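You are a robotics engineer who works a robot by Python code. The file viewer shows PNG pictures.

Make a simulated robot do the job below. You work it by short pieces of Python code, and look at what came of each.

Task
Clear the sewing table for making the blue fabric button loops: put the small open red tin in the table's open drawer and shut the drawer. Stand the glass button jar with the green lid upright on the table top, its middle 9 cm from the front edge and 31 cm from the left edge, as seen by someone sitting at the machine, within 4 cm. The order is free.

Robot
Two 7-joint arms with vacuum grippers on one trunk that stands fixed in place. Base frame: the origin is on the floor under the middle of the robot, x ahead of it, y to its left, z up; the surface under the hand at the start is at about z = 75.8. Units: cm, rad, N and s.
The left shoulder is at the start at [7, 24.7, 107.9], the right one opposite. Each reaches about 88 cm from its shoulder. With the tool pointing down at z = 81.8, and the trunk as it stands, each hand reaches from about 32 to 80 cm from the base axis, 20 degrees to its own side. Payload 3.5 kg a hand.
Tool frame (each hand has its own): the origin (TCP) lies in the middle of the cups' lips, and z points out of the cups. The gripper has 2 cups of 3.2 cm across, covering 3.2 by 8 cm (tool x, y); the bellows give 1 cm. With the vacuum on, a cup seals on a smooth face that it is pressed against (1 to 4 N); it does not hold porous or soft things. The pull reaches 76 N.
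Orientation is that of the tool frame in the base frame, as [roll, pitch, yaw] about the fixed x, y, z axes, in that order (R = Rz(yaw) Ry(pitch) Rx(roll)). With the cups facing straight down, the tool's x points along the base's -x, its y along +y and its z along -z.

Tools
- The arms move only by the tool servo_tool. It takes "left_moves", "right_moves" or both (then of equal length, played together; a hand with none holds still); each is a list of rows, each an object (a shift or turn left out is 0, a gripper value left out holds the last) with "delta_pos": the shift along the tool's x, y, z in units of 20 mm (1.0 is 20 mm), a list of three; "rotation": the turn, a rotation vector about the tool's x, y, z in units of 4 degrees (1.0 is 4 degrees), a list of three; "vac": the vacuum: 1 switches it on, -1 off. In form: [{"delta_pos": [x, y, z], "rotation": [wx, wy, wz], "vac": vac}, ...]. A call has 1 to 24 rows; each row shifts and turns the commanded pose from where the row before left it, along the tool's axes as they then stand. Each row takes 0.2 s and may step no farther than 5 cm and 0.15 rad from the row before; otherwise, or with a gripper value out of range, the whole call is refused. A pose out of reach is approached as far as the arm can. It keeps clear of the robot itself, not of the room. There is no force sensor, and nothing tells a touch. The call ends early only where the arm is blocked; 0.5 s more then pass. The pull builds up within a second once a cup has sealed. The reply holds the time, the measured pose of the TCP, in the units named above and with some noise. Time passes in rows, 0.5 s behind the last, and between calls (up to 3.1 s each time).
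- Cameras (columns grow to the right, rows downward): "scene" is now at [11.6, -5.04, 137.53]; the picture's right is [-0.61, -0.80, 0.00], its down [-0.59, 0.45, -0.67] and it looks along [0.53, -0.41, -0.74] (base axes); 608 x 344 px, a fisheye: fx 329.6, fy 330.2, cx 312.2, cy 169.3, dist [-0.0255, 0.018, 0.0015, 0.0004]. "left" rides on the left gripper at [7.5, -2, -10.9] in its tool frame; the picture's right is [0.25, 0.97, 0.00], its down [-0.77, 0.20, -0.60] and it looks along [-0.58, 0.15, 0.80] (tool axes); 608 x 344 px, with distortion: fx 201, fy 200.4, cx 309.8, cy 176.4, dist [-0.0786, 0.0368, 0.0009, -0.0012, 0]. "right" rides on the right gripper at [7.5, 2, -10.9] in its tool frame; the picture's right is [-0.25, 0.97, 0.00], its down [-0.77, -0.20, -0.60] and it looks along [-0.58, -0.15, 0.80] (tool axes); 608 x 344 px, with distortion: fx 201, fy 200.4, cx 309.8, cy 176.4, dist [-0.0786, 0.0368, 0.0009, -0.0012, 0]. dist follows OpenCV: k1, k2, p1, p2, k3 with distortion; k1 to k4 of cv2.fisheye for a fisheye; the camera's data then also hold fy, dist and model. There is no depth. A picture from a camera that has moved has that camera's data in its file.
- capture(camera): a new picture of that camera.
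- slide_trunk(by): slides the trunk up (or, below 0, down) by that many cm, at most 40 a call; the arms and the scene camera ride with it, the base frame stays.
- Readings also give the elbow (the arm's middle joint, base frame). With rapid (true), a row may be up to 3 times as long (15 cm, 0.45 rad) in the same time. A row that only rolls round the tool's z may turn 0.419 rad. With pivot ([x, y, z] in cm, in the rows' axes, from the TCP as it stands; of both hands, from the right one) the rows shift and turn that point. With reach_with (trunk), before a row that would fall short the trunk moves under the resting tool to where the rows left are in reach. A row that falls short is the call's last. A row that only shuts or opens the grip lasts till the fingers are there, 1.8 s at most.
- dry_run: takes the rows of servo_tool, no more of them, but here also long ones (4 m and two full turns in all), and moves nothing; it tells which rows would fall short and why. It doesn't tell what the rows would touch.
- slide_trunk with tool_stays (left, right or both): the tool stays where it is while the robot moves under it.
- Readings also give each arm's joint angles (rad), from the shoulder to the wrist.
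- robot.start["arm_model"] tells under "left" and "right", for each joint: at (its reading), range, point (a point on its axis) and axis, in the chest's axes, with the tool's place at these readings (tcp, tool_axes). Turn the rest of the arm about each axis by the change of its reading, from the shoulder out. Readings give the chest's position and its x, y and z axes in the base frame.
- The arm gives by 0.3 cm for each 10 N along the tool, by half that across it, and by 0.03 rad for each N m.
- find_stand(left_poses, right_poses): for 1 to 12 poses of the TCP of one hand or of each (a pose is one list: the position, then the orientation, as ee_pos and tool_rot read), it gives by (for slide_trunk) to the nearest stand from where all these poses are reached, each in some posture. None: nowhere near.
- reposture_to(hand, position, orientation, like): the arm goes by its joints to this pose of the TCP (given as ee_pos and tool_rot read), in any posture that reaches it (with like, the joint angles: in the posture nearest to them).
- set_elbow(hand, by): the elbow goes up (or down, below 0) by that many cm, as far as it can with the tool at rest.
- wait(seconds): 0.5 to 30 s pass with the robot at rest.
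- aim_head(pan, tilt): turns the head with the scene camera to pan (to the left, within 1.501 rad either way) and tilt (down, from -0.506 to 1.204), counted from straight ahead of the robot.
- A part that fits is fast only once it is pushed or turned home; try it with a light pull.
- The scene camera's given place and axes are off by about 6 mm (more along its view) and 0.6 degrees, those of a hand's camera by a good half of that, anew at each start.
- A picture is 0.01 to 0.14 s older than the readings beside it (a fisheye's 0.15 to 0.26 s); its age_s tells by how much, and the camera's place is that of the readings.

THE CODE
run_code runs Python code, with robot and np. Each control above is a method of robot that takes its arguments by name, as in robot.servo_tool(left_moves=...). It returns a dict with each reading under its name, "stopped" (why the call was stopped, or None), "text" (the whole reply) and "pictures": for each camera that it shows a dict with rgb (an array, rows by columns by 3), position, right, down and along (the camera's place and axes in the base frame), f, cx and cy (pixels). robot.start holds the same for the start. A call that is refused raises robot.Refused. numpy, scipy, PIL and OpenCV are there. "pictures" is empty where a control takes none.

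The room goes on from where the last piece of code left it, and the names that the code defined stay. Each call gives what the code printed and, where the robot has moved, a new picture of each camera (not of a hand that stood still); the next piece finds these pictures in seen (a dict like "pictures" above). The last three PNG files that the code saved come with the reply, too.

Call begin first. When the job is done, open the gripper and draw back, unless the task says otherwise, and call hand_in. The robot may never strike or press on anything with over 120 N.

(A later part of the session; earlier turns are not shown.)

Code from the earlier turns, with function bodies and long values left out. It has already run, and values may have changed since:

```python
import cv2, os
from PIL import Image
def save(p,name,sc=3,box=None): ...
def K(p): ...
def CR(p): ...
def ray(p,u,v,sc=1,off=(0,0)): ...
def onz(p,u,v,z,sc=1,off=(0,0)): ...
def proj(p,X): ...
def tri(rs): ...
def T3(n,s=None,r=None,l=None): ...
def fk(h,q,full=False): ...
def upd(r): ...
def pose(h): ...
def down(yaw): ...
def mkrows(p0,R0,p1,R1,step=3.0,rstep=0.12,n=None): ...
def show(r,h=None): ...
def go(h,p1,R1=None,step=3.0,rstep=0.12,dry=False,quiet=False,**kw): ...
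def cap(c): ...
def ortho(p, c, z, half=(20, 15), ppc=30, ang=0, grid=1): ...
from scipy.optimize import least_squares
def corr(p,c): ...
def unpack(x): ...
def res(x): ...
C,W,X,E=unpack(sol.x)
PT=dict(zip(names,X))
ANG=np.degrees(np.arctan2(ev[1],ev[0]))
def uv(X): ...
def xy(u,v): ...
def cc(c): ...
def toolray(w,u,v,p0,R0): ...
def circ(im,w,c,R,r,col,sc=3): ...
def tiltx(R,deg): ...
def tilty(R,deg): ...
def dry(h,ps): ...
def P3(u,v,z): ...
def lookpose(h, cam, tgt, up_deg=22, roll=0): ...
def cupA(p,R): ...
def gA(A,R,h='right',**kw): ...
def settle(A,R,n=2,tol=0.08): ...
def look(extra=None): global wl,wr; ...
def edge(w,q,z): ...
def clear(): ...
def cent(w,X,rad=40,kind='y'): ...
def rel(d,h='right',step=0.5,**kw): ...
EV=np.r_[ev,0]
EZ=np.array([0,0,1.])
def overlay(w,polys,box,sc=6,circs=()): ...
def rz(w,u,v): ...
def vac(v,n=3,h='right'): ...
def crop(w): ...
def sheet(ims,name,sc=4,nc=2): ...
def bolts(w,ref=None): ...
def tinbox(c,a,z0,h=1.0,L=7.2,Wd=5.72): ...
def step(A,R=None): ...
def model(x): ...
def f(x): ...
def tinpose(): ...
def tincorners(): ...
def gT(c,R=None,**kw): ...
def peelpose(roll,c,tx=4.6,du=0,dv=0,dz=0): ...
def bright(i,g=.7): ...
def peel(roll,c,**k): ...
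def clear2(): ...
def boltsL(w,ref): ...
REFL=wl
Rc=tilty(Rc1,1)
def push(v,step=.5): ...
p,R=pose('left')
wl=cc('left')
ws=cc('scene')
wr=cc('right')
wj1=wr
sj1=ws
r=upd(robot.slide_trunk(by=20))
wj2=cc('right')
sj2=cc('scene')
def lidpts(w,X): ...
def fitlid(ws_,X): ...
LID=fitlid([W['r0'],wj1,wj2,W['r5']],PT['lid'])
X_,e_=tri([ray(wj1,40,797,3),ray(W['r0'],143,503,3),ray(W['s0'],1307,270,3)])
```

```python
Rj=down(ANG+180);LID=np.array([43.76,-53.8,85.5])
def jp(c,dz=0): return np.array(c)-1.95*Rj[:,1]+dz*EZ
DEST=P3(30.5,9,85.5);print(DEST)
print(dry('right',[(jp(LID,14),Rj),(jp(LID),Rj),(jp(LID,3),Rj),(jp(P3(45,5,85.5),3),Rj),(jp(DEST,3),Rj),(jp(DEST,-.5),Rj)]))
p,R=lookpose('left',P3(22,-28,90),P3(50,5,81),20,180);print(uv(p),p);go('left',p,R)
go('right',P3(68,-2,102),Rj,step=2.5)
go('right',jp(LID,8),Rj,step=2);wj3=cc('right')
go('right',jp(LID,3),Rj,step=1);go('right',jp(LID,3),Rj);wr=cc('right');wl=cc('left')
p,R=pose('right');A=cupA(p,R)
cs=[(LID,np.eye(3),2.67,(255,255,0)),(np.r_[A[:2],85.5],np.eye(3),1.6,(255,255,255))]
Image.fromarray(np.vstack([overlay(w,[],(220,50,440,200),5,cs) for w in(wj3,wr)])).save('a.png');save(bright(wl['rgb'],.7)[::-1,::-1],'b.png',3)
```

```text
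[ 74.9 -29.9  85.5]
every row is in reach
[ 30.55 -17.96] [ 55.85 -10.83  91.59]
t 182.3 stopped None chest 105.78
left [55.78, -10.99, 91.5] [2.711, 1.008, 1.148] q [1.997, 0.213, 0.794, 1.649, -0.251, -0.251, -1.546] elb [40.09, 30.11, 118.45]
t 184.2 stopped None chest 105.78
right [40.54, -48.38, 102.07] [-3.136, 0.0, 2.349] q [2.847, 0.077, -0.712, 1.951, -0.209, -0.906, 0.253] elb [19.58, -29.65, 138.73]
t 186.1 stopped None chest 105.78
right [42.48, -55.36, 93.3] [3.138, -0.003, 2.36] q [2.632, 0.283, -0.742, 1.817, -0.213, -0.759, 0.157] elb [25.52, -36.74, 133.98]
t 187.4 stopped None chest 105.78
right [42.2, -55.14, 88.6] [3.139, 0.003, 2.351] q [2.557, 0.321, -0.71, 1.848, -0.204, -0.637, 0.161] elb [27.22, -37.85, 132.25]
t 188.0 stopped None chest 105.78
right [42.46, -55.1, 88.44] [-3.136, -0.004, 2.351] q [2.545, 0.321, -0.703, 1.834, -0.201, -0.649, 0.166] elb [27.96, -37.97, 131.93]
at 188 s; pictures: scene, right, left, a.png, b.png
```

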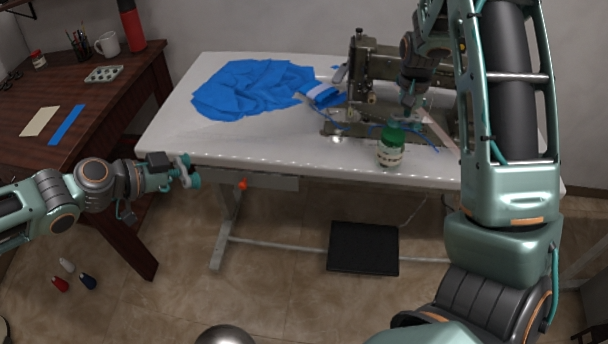

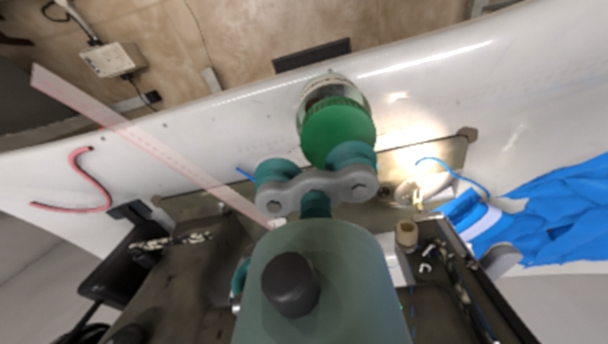

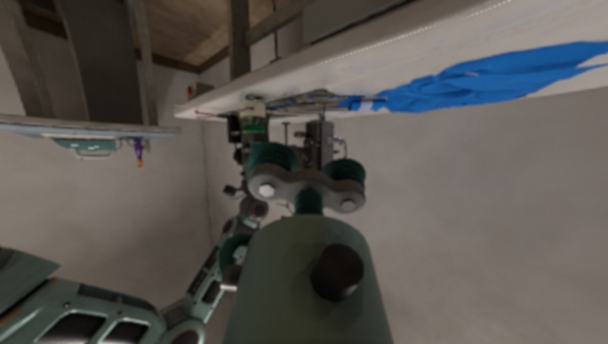

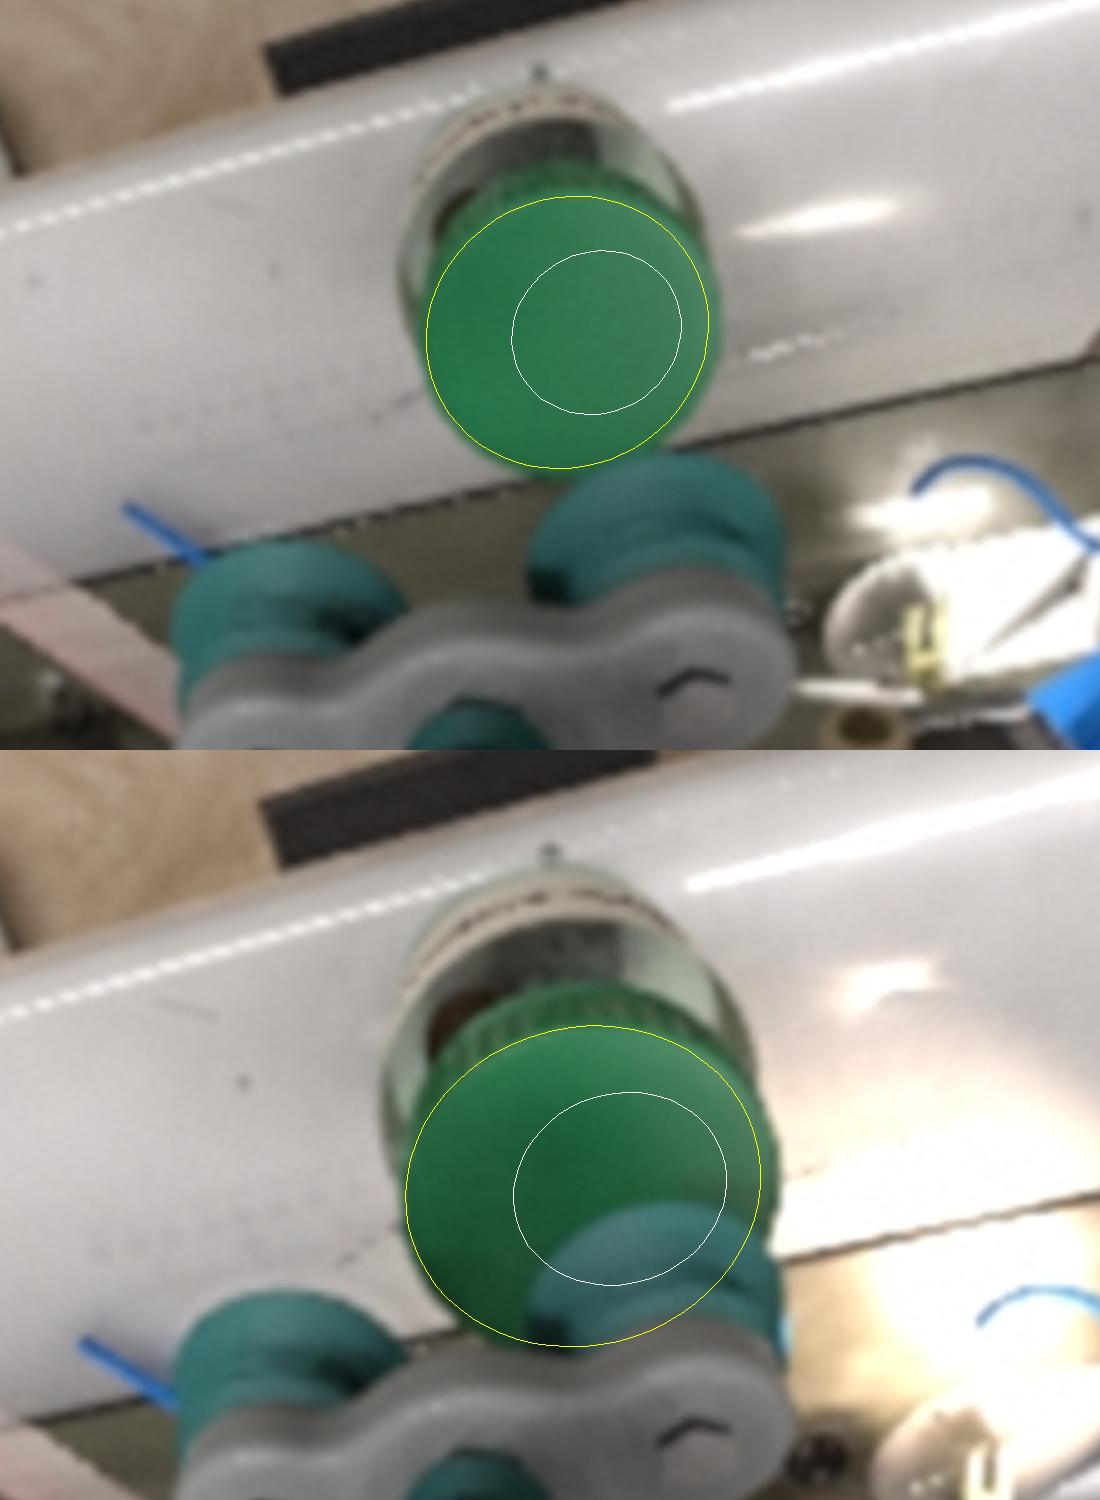

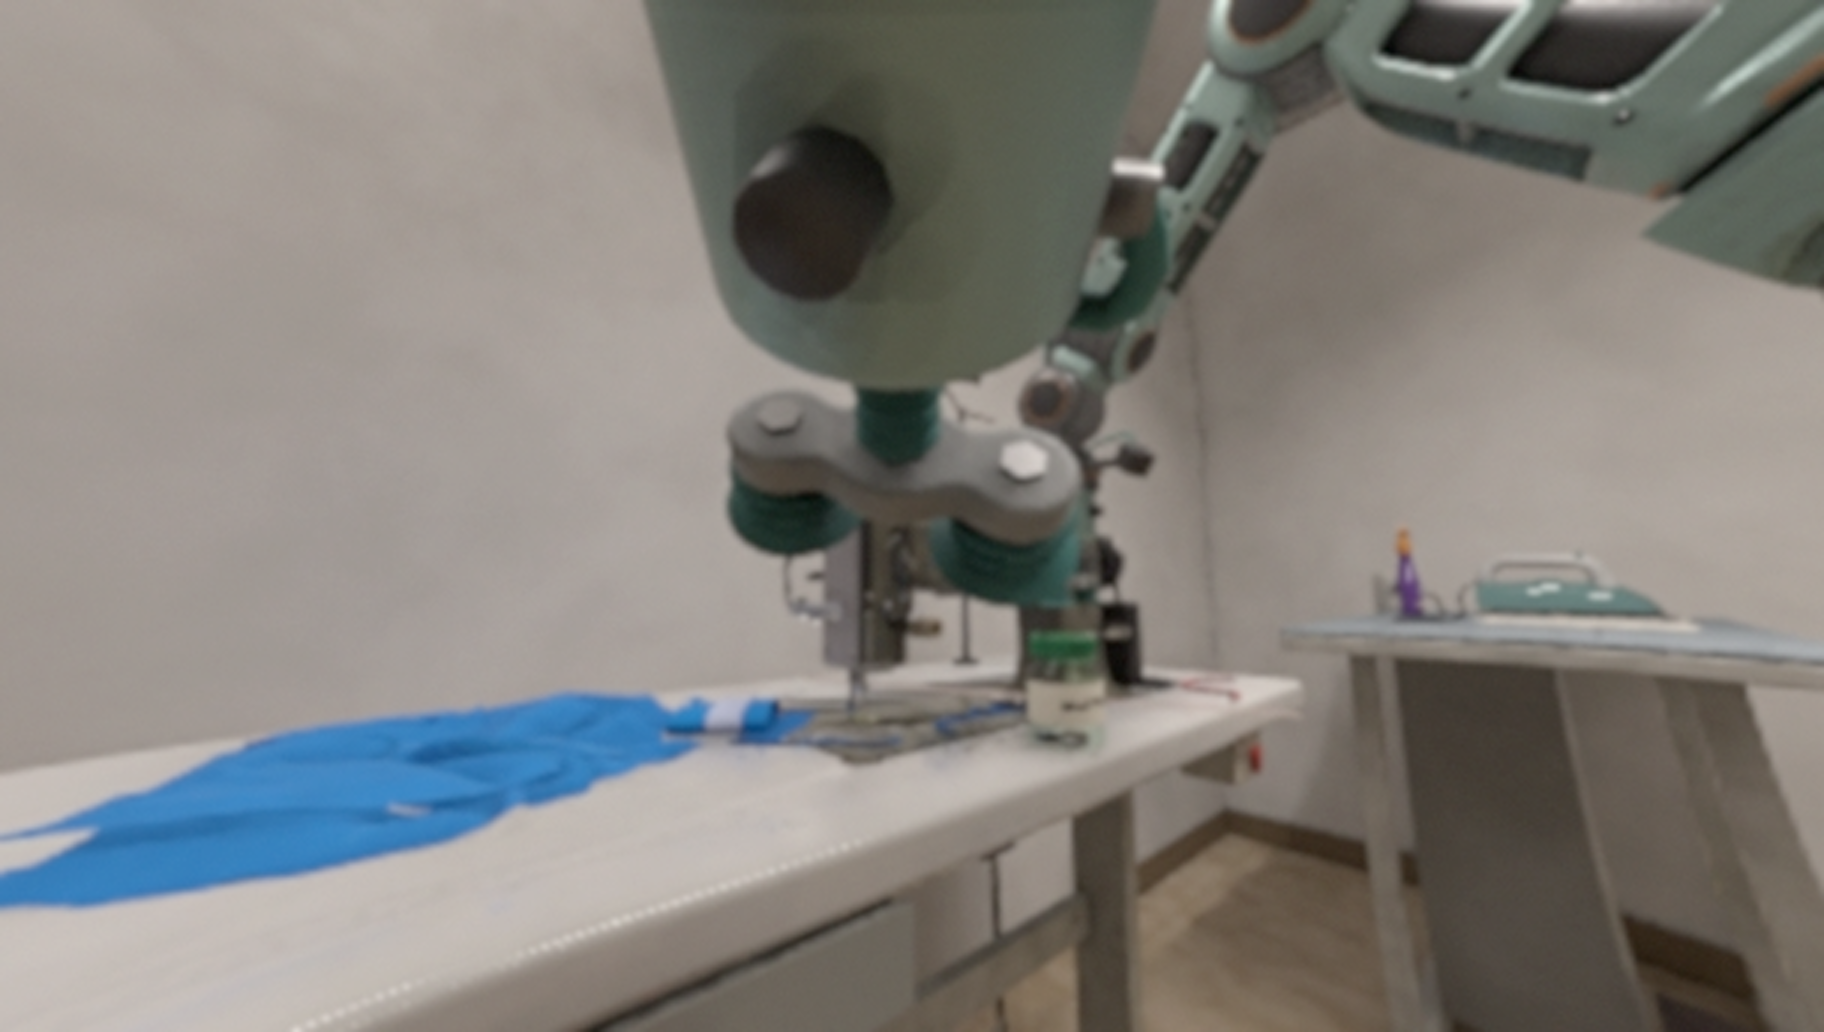

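```python
REF=wr;ims=[]
for dz in[1.0,0.4,0.0]:
    r=go('right',jp(LID,dz),Rj,step=.4,quiet=True);p,R=pose('right');w=cc('right');print(dz,p,np.array(bolts(w)).ravel(),r['stopped']);ims.append(w['rgb'][90:240,225:425])
    if r['stopped']:break
sheet(ims,'a.png')
```

```text
1.0 [ 42.55 -55.21  86.47] [ 0.  -0.2  0.   0. ] None
0.4 [ 42.32 -55.25  86.02] [ 0.  -0.2  0.   0. ] None
0.0 [ 42.25 -55.18  85.46] [-0.4  1.8  0.6  2.4] None
at 191 s; pictures: scene, right, a.png
```

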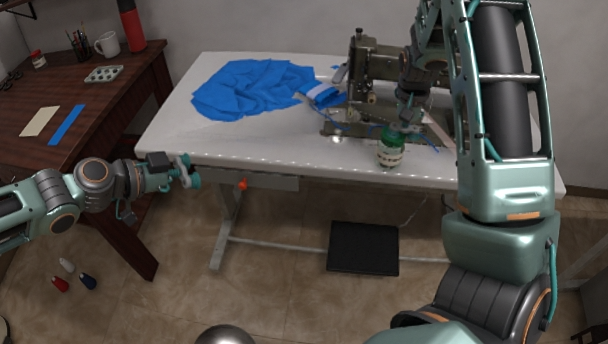

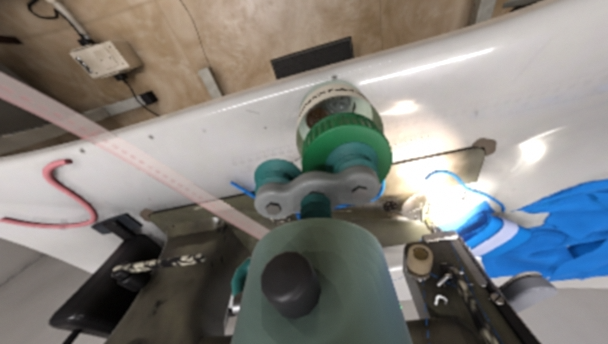

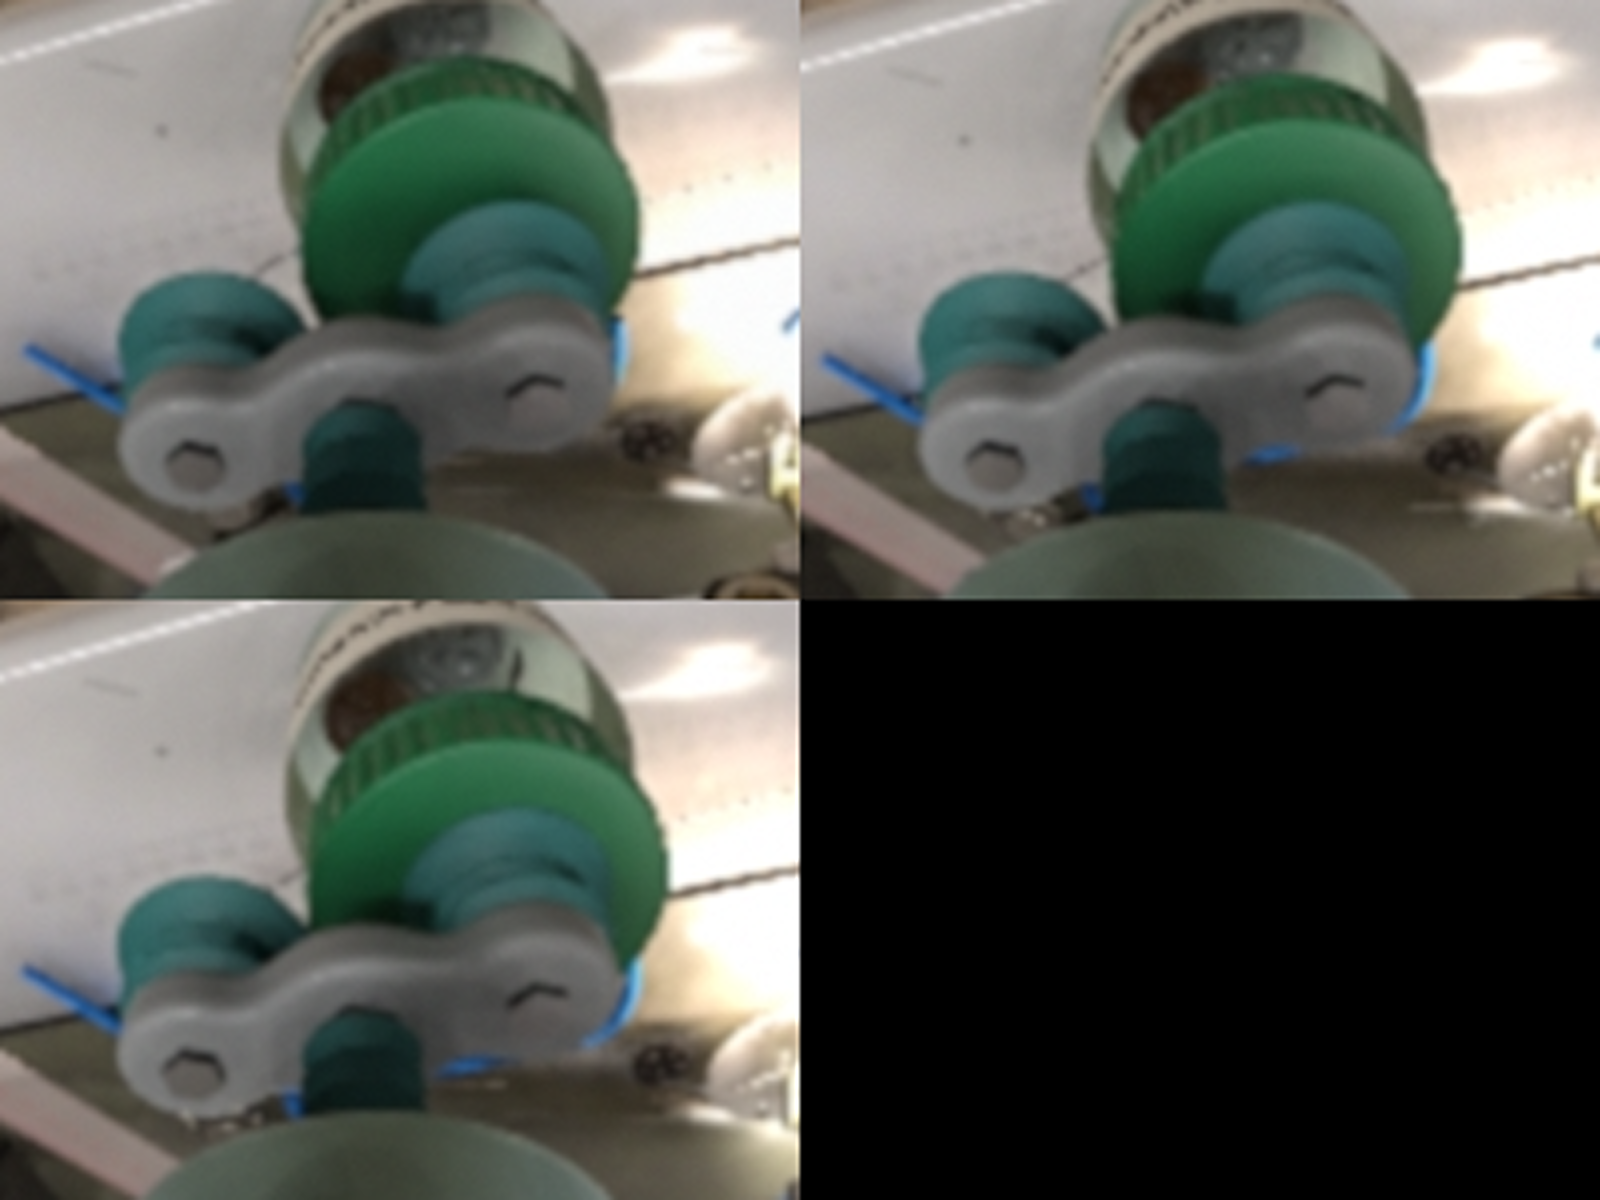

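```python
rel(-0.15*EZ,step=.15);vac(1,8);pg,_=pose('right');w=cc('right');print(pg,np.array(bolts(w)).ravel());l1=cc('left');ims=[w['rgb'][60:240,225:425]]
rel(1.3*EZ,step=.2);w=cc('right');print(np.array(bolts(w)).ravel());l2=cc('left');ims.append(w['rgb'][60:240,225:425])
sheet(ims,'a.png');sheet([bright(l['rgb'][75:160,215:295])[::-1,::-1] for l in(l1,l2)],'b.png',9)
```

```text
A uv [68.92  3.96] z 85.33 xy [ 44.12 -53.42] stopped None
[ 42.43 -55.09  85.32] [-0.8  2.6  0.6  3.8]
A uv [69.    3.87] z 86.69 xy [ 44.   -53.41] stopped None
[-0.4  2.   0.4  3.4]
at 196 s; pictures: scene, right, a.png, b.png
```

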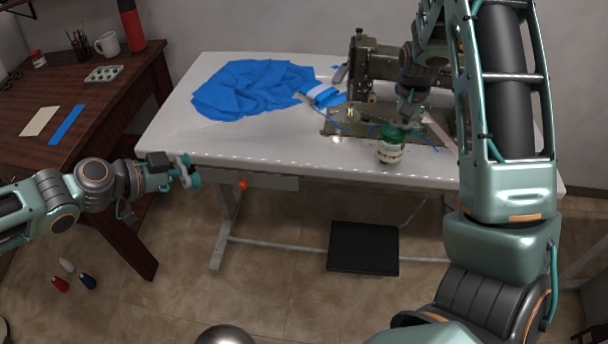

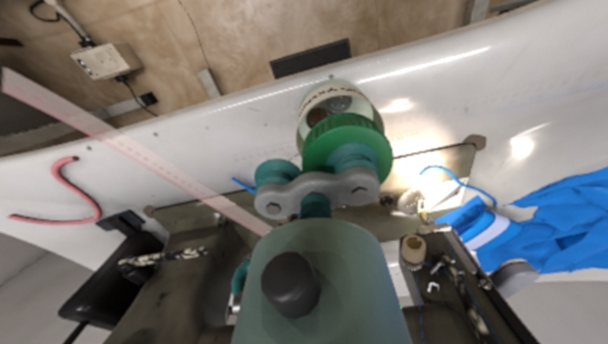

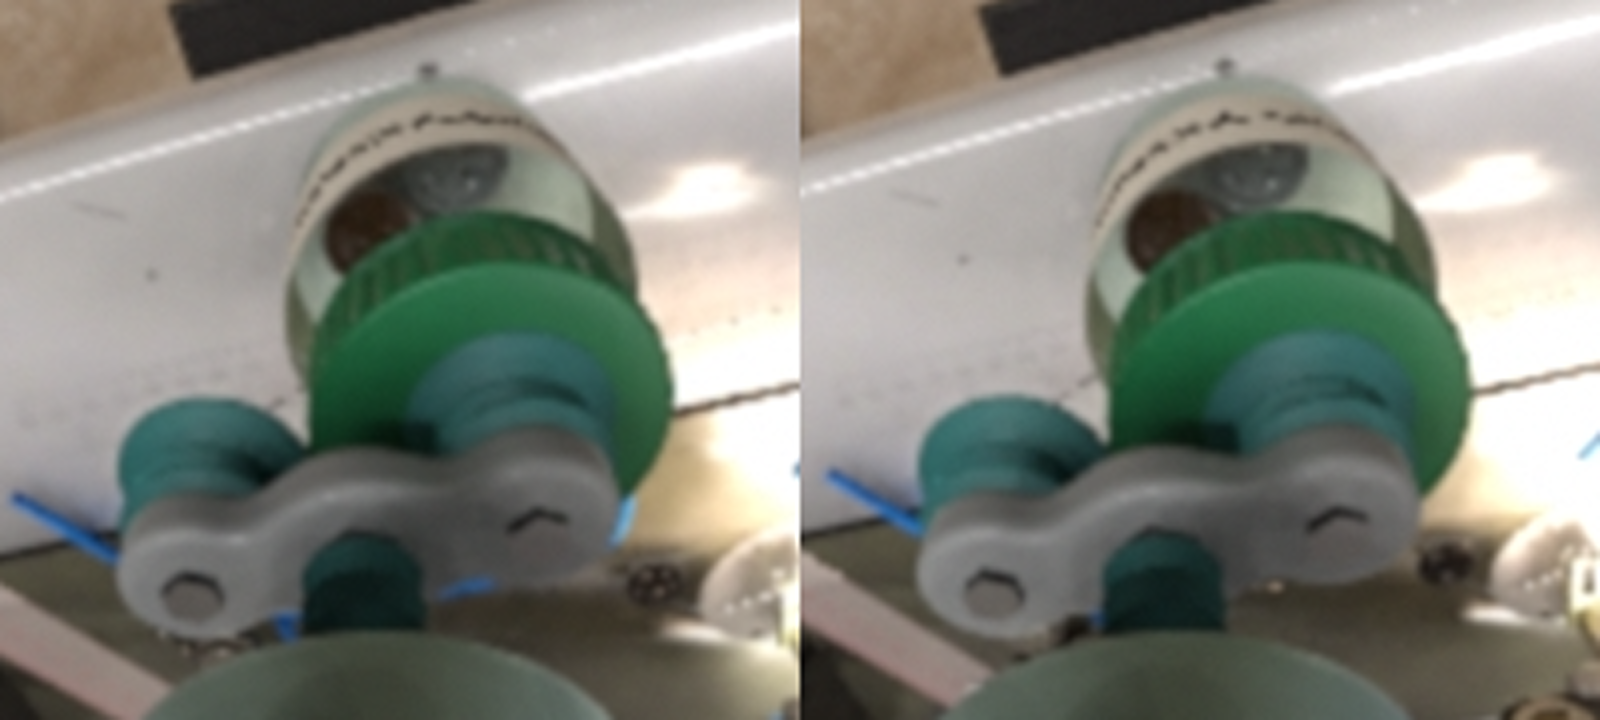

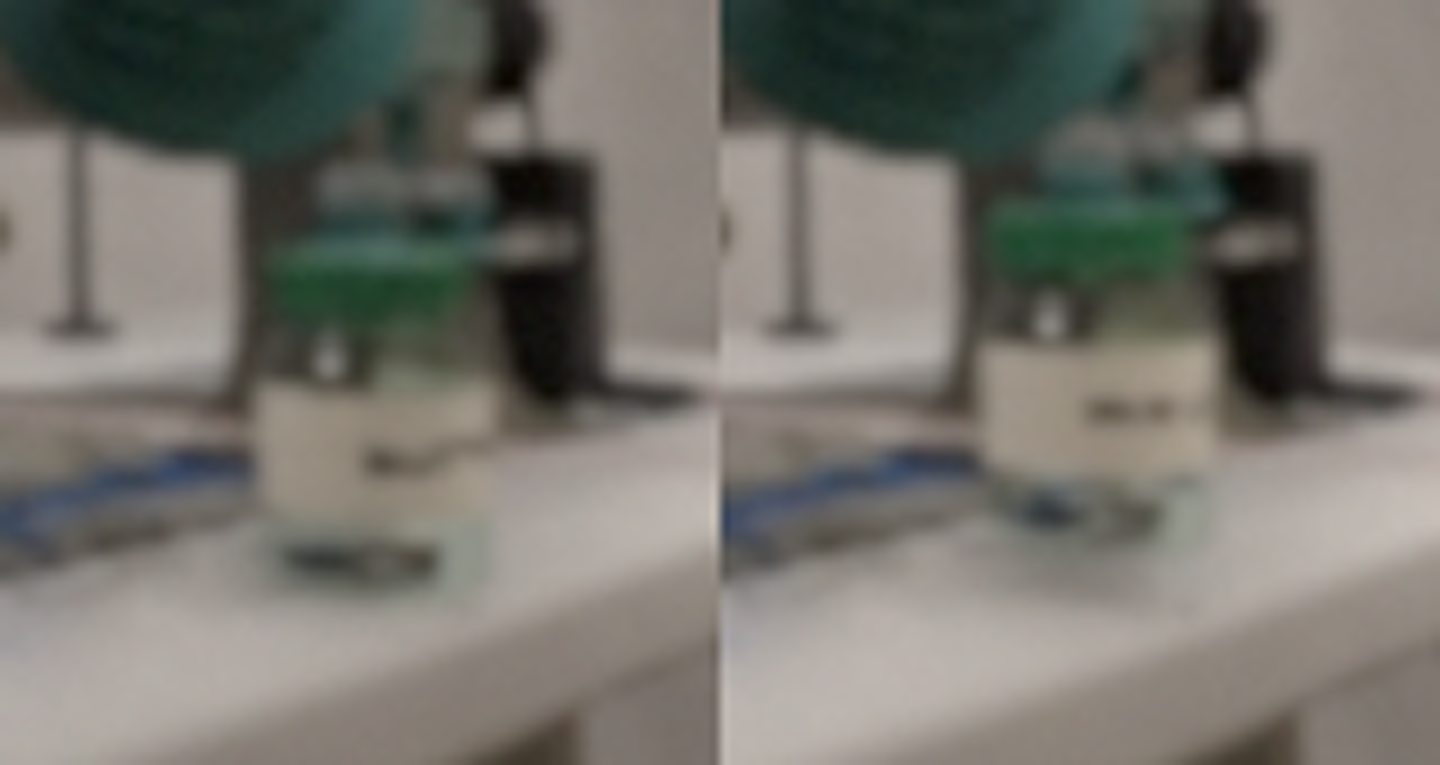

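```python
rel(0.8*EZ,step=.3)
r=go('right',jp(P3(46,5.2,85.5),2.0),Rj,step=1.0)
if not r['stopped']: r=go('right',jp(DEST,2.0),Rj,step=.9)
p,R=lookpose('left',P3(18,-28,88),P3(30,9,81),22,180);go('left',p,R)
wr=cc('right');wl=cc('left');save(wr,'a.png',3);save(bright(wl['rgb'],.7)[::-1,::-1],'b.png',3);print(np.array(bolts(wr)).ravel())
```

```text
A uv [69.1   3.84] z 87.39 xy [ 43.91 -53.47] stopped None
t 201.9 stopped None chest 105.78
right [59.94, -39.47, 87.68] [3.138, 0.001, 2.358] q [2.314, 0.159, -0.258, 1.494, -0.12, -0.806, 0.581] elb [34.55, -31.04, 127.25]
t 206.1 stopped None chest 105.78
right [73.51, -31.18, 87.65] [-3.142, 0.0, 2.355] q [1.937, 0.089, -0.056, 0.73, -0.054, -1.204, 0.731] elb [41.26, -27.94, 115.63]
t 207.4 stopped None chest 105.78
left [63.62, -6.55, 90.63] [2.644, 1.071, 1.48] q [1.951, 0.272, 0.777, 1.63, -0.222, 0.052, -1.436] elb [40.36, 32.07, 117.02]
[ 0.  -1.   0.   0.4]
at 207 s; pictures: scene, right, left, a.png, b.png
```

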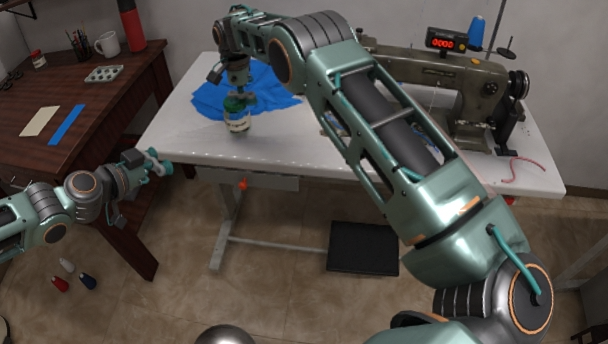

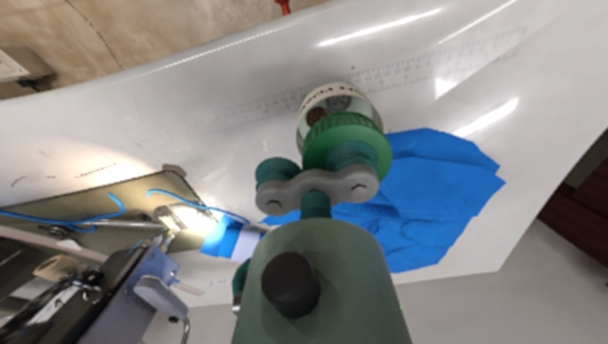

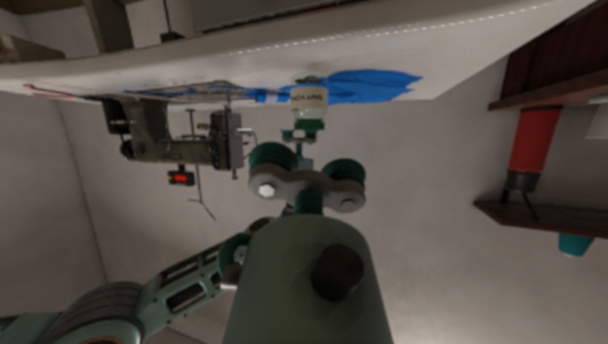

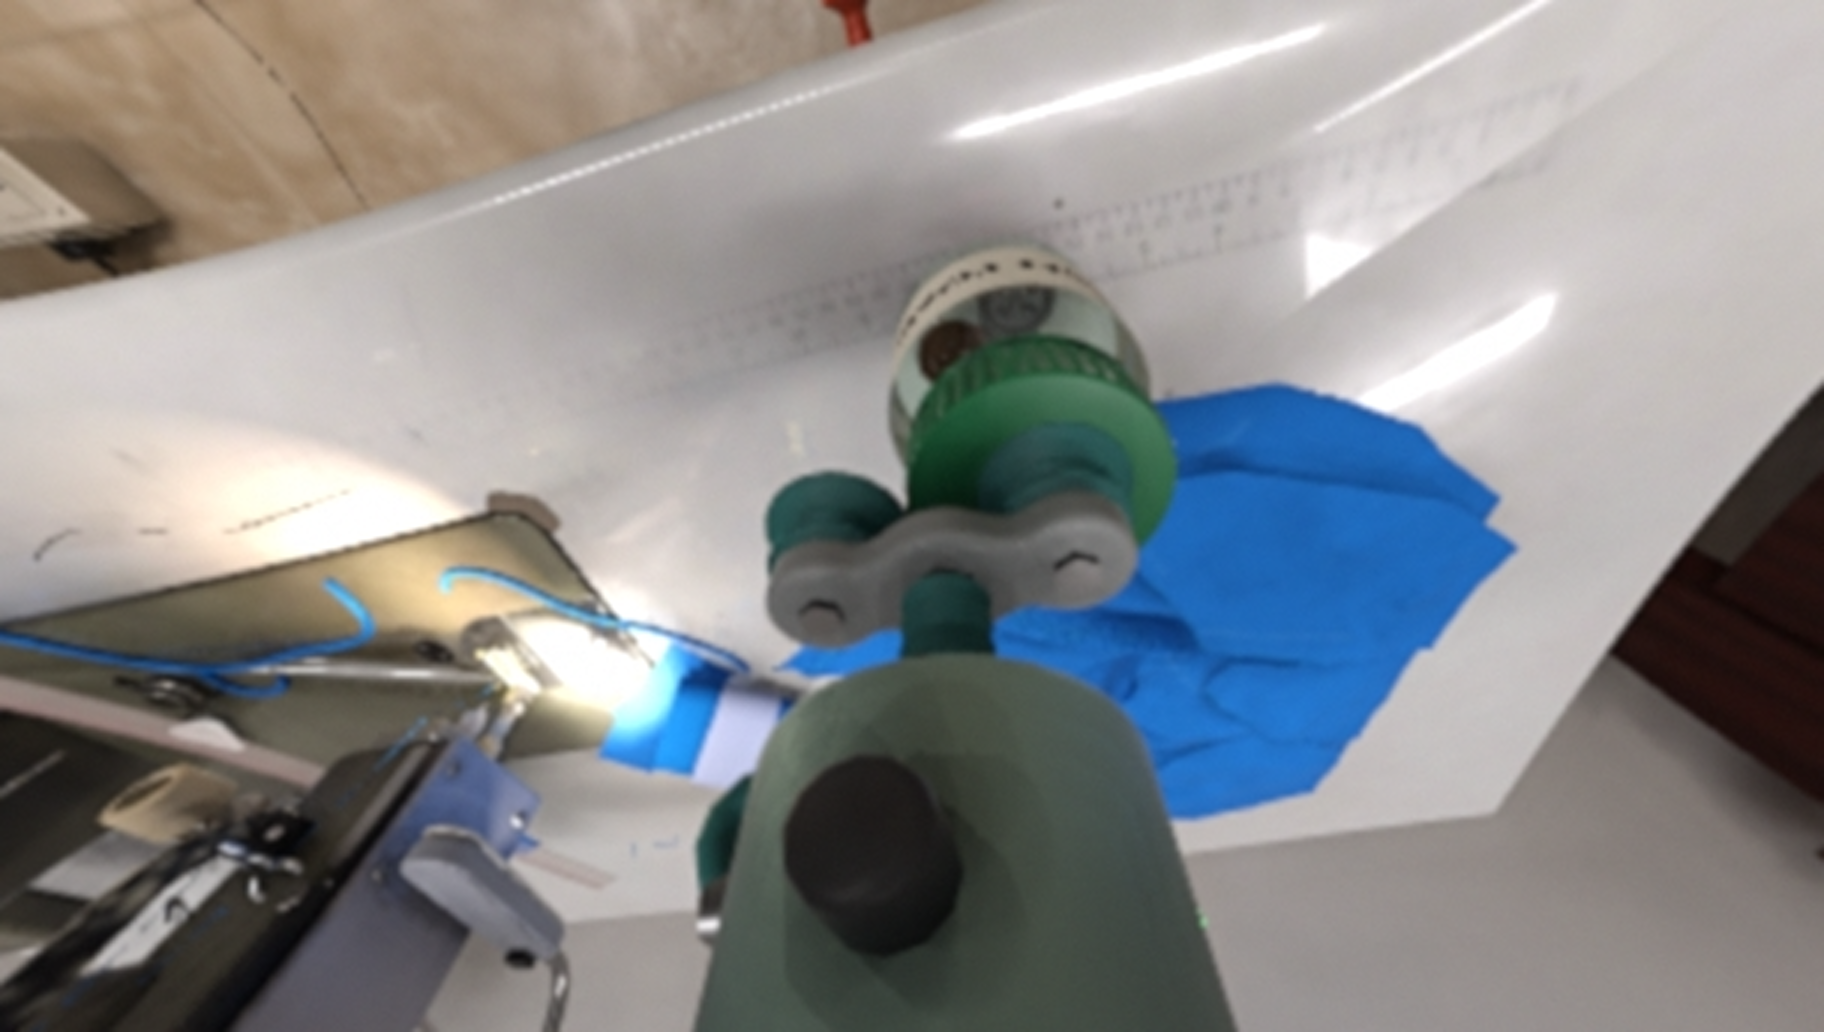

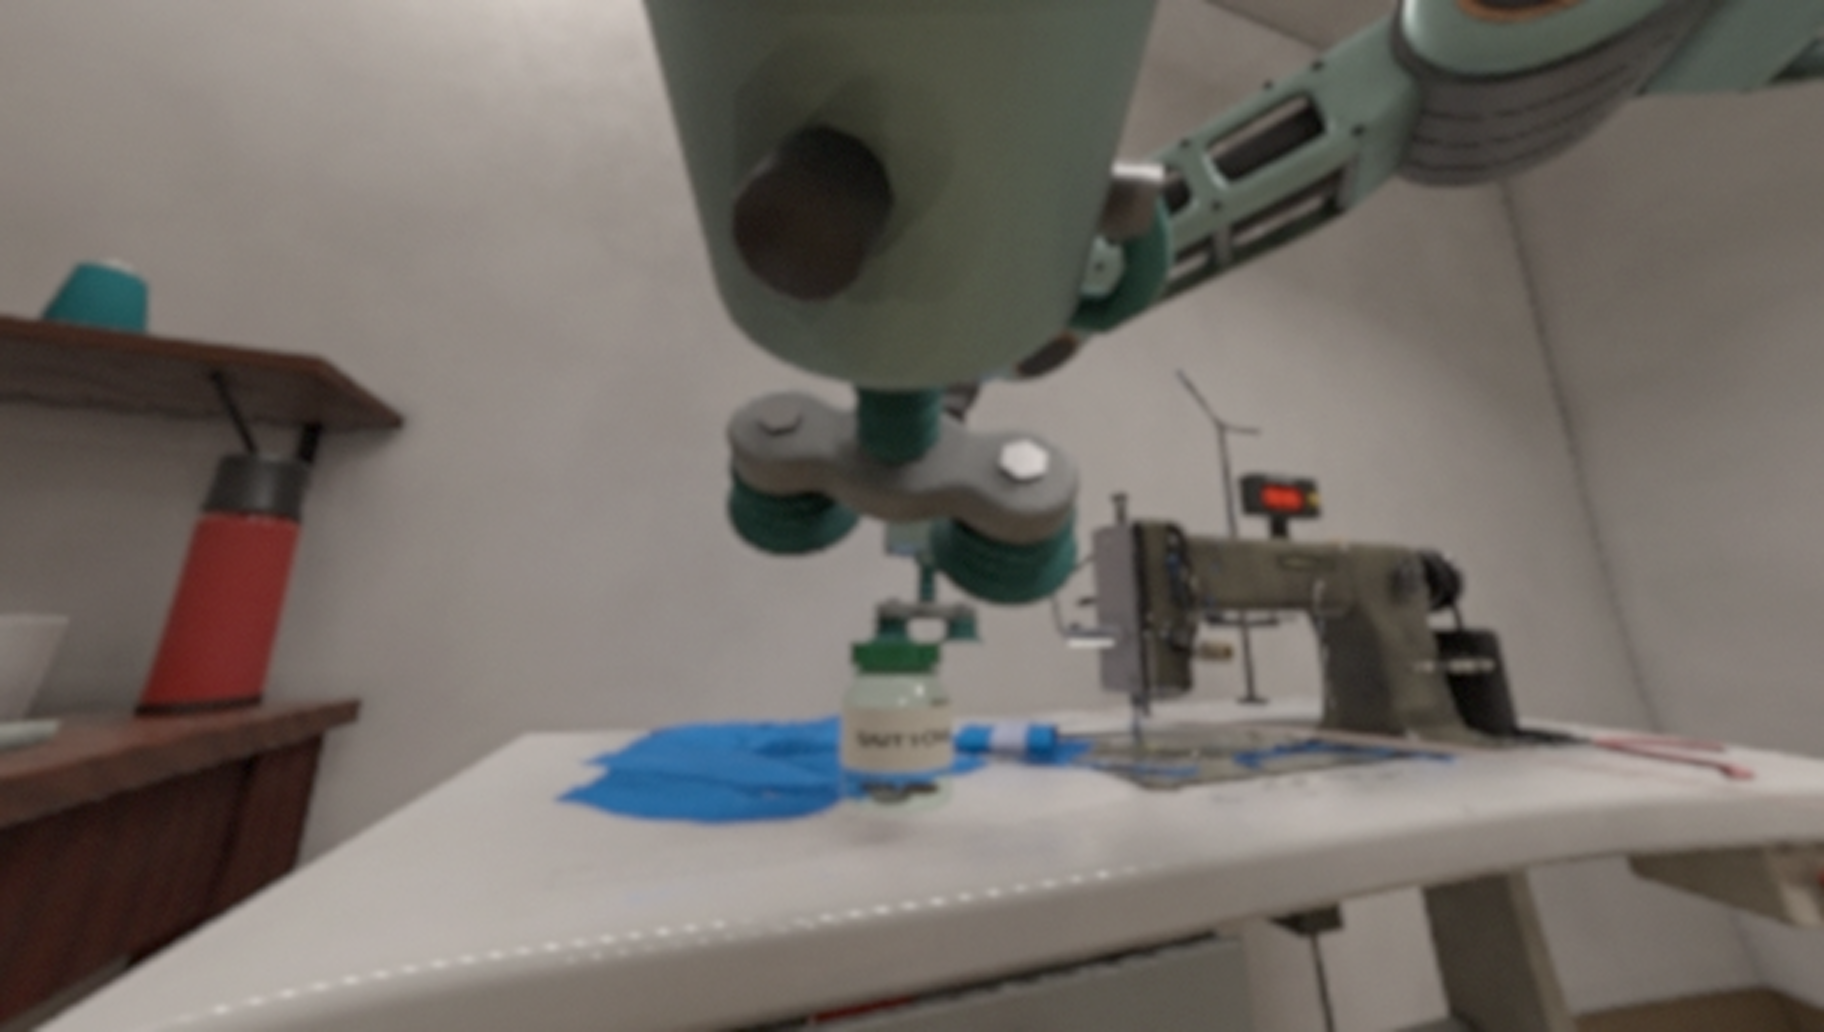

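```python
ims=[]
for dz in[0.8,0.3,0.0]:
    r=go('right',jp(DEST,dz),Rj,step=.2,quiet=True);p,R=pose('right');w=cc('right');print(dz,p,np.array(bolts(w)).ravel(),r['stopped']);l=cc('left');ims.append(bright(l['rgb'][50:150,265:350])[::-1,::-1])
    if r['stopped']:break
sheet(ims,'a.png',7,3)
```

```text
0.8 [ 73.33 -31.01  86.21] [ 0.  -1.2 -0.2  0. ] None
0.3 [ 73.3  -31.35  85.78] [ 0.2 -1.4 -0.2  0. ] None
0.0 [ 73.82 -31.37  85.74] [ 0.  -1.4 -0.4  0. ] None
at 211 s; pictures: scene, right, a.png
```

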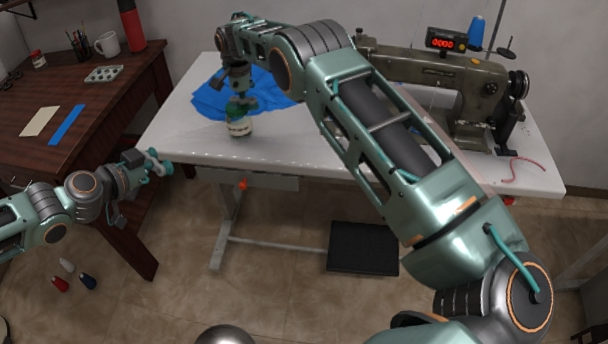

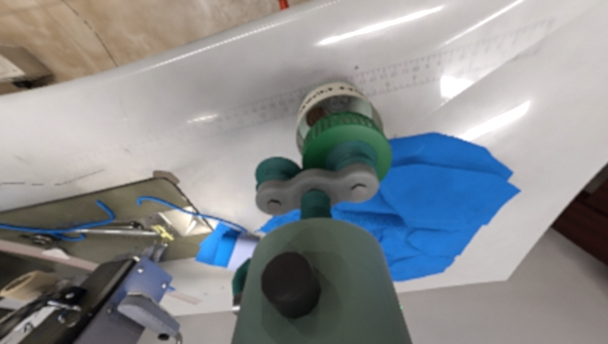

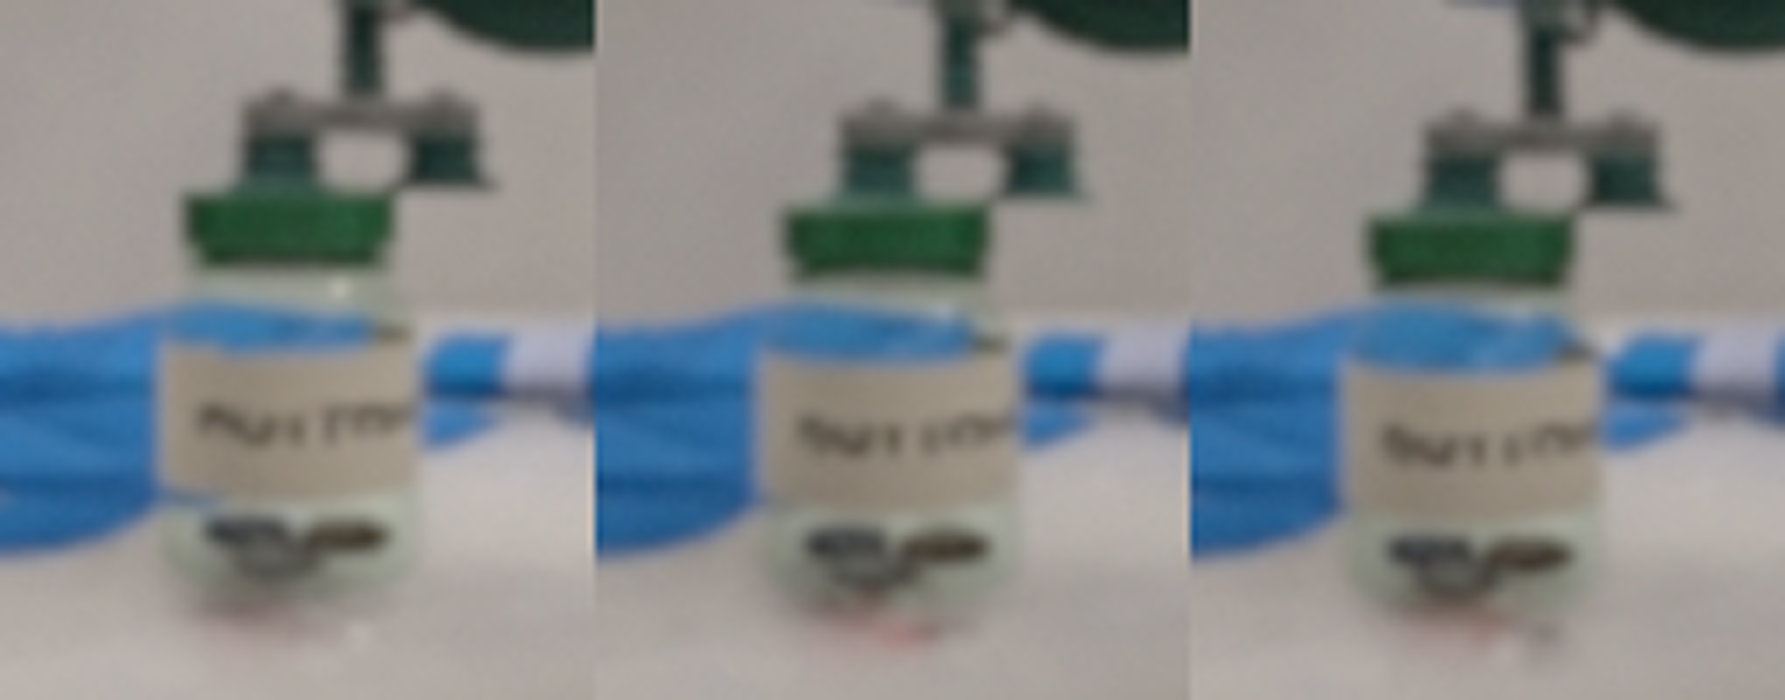

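```python
ims=ims[-1:]
rel(-0.15*EZ,step=.1);l=cc('left');ims.append(bright(l['rgb'][50:150,265:350])[::-1,::-1])
vac(-1,8);print(np.array(bolts(cc('right'))).ravel())
rel(1.5*EZ,step=.25);l=cc('left');ims.append(bright(l['rgb'][50:150,265:350])[::-1,::-1])
sheet(ims,'a.png',7,3)
```

```text
A uv [29.88  9.23] z 85.7 xy [ 75.5  -29.62] stopped None
[-1.   1.2  0.   5.6]
A uv [29.94  9.2 ] z 86.78 xy [ 75.44 -29.64] stopped None
at 217 s; pictures: scene, right, a.png
```

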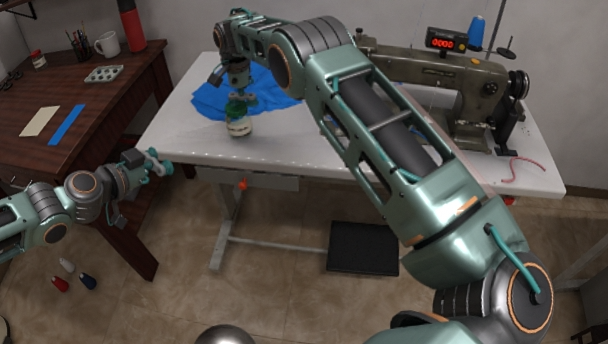

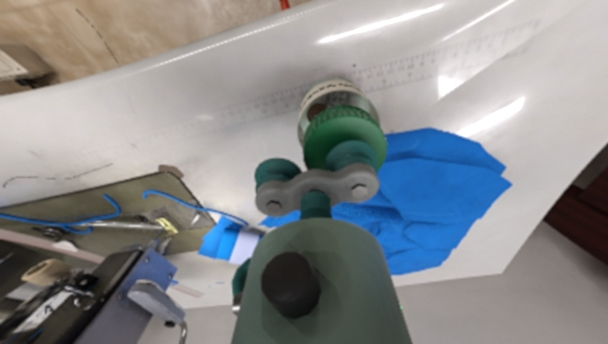

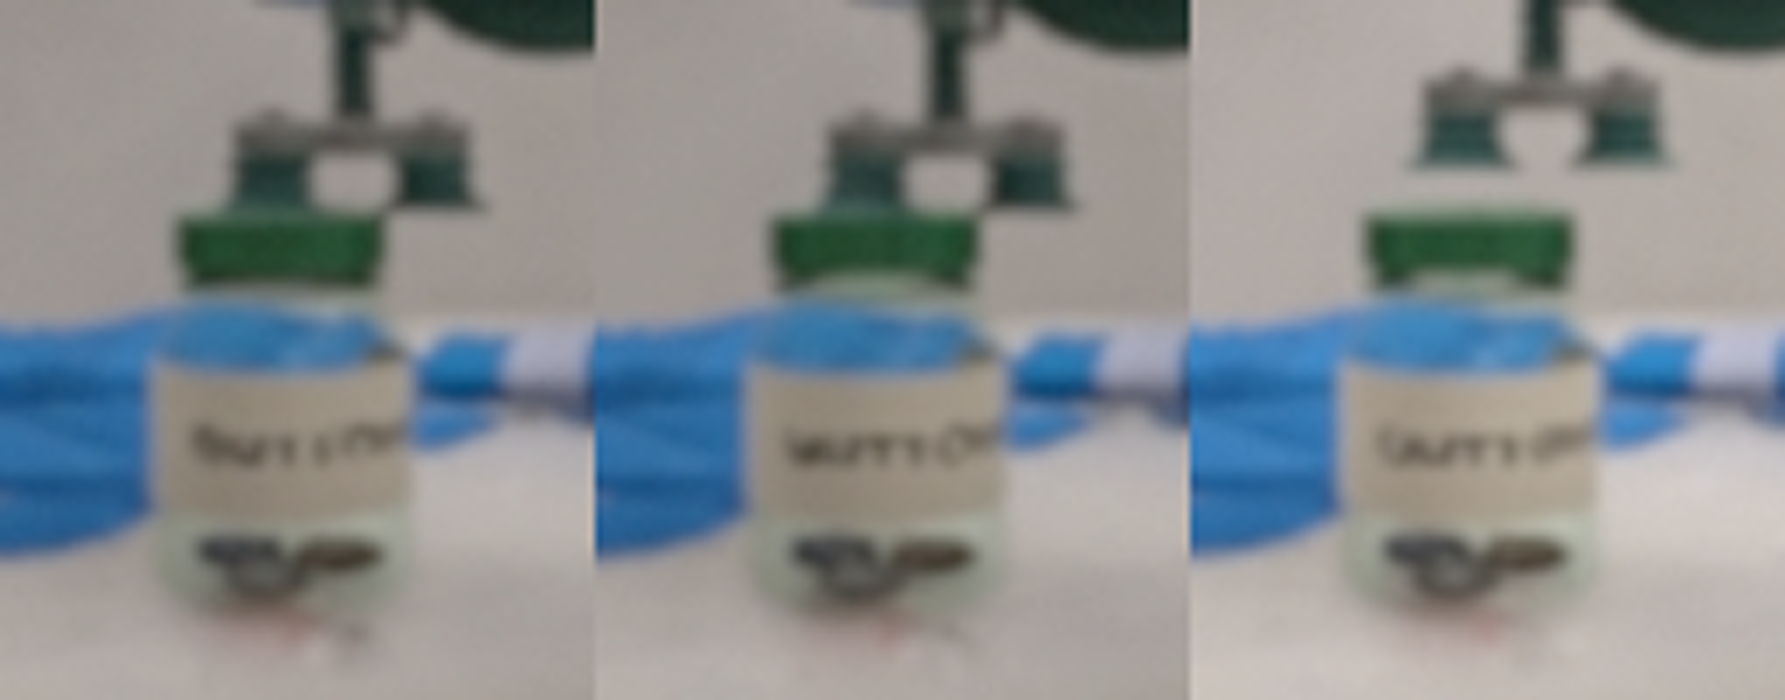

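```python
rel(5*EZ,step=1)
go('right',P3(36,3,98),Rj,step=2);f1=cc('right')
go('left',[50,18,100],step=3,quiet=True)
go('right',[46,-32,106],down(170),step=3);f2=cc('right')
go('right',[40,-42,108],down(180),step=3);f3=cc('right');fs=cc('scene')
Lf=fitlid([f1,f2,f3,fs],DEST);print('lid uv',uv(Lf))
o=np.vstack([ortho(w,xy(22,6),75.9,(28,14),22,ANG) for w in(f1,fs)]);Image.fromarray(o).save('a.png');save(fs,'b.png',3);save(f3,'c.png',3)
print('left edge',[uv(onz(W['s1'],*q,75.8,3)) for q in[(445,410),(520,290)]],uv(onz(W['r0'],1330,735,75.8,3)))
```

```text
A uv [30.04  9.36] z 91.7 xy [ 75.48 -29.83] stopped None
t 219.8 stopped None chest 105.76
right [66.71, -29.4, 98.25] [-3.14, 0.002, 2.357] q [2.33, 0.052, -0.07, 1.176, -0.03, -1.152, 0.726] elb [35.12, -26.54, 128.07]
t 225.1 stopped None chest 105.6
right [45.97, -31.72, 106.09] [3.141, 0.001, 2.964] q [2.916, -0.105, -0.36, 1.939, -0.333, -0.998, 0.129] elb [18.0, -22.0, 139.84]
t 227.3 stopped None chest 105.65
right [40.13, -42.11, 107.69] [3.141, 0.002, 3.141] q [2.944, -0.093, -0.696, 1.981, -0.391, -1.033, -0.335] elb [16.37, -23.37, 140.2]
[ 73.33 -36.55 102.09  19.84] 3.2377323063196717
lid uv [36.31 12.6 ]
left edge [array([-0.39,  7.78]), array([-1.03, 28.13])] [-0.99 16.68]
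at 227 s; pictures: scene, right, left, a.png, b.png, c.png
```

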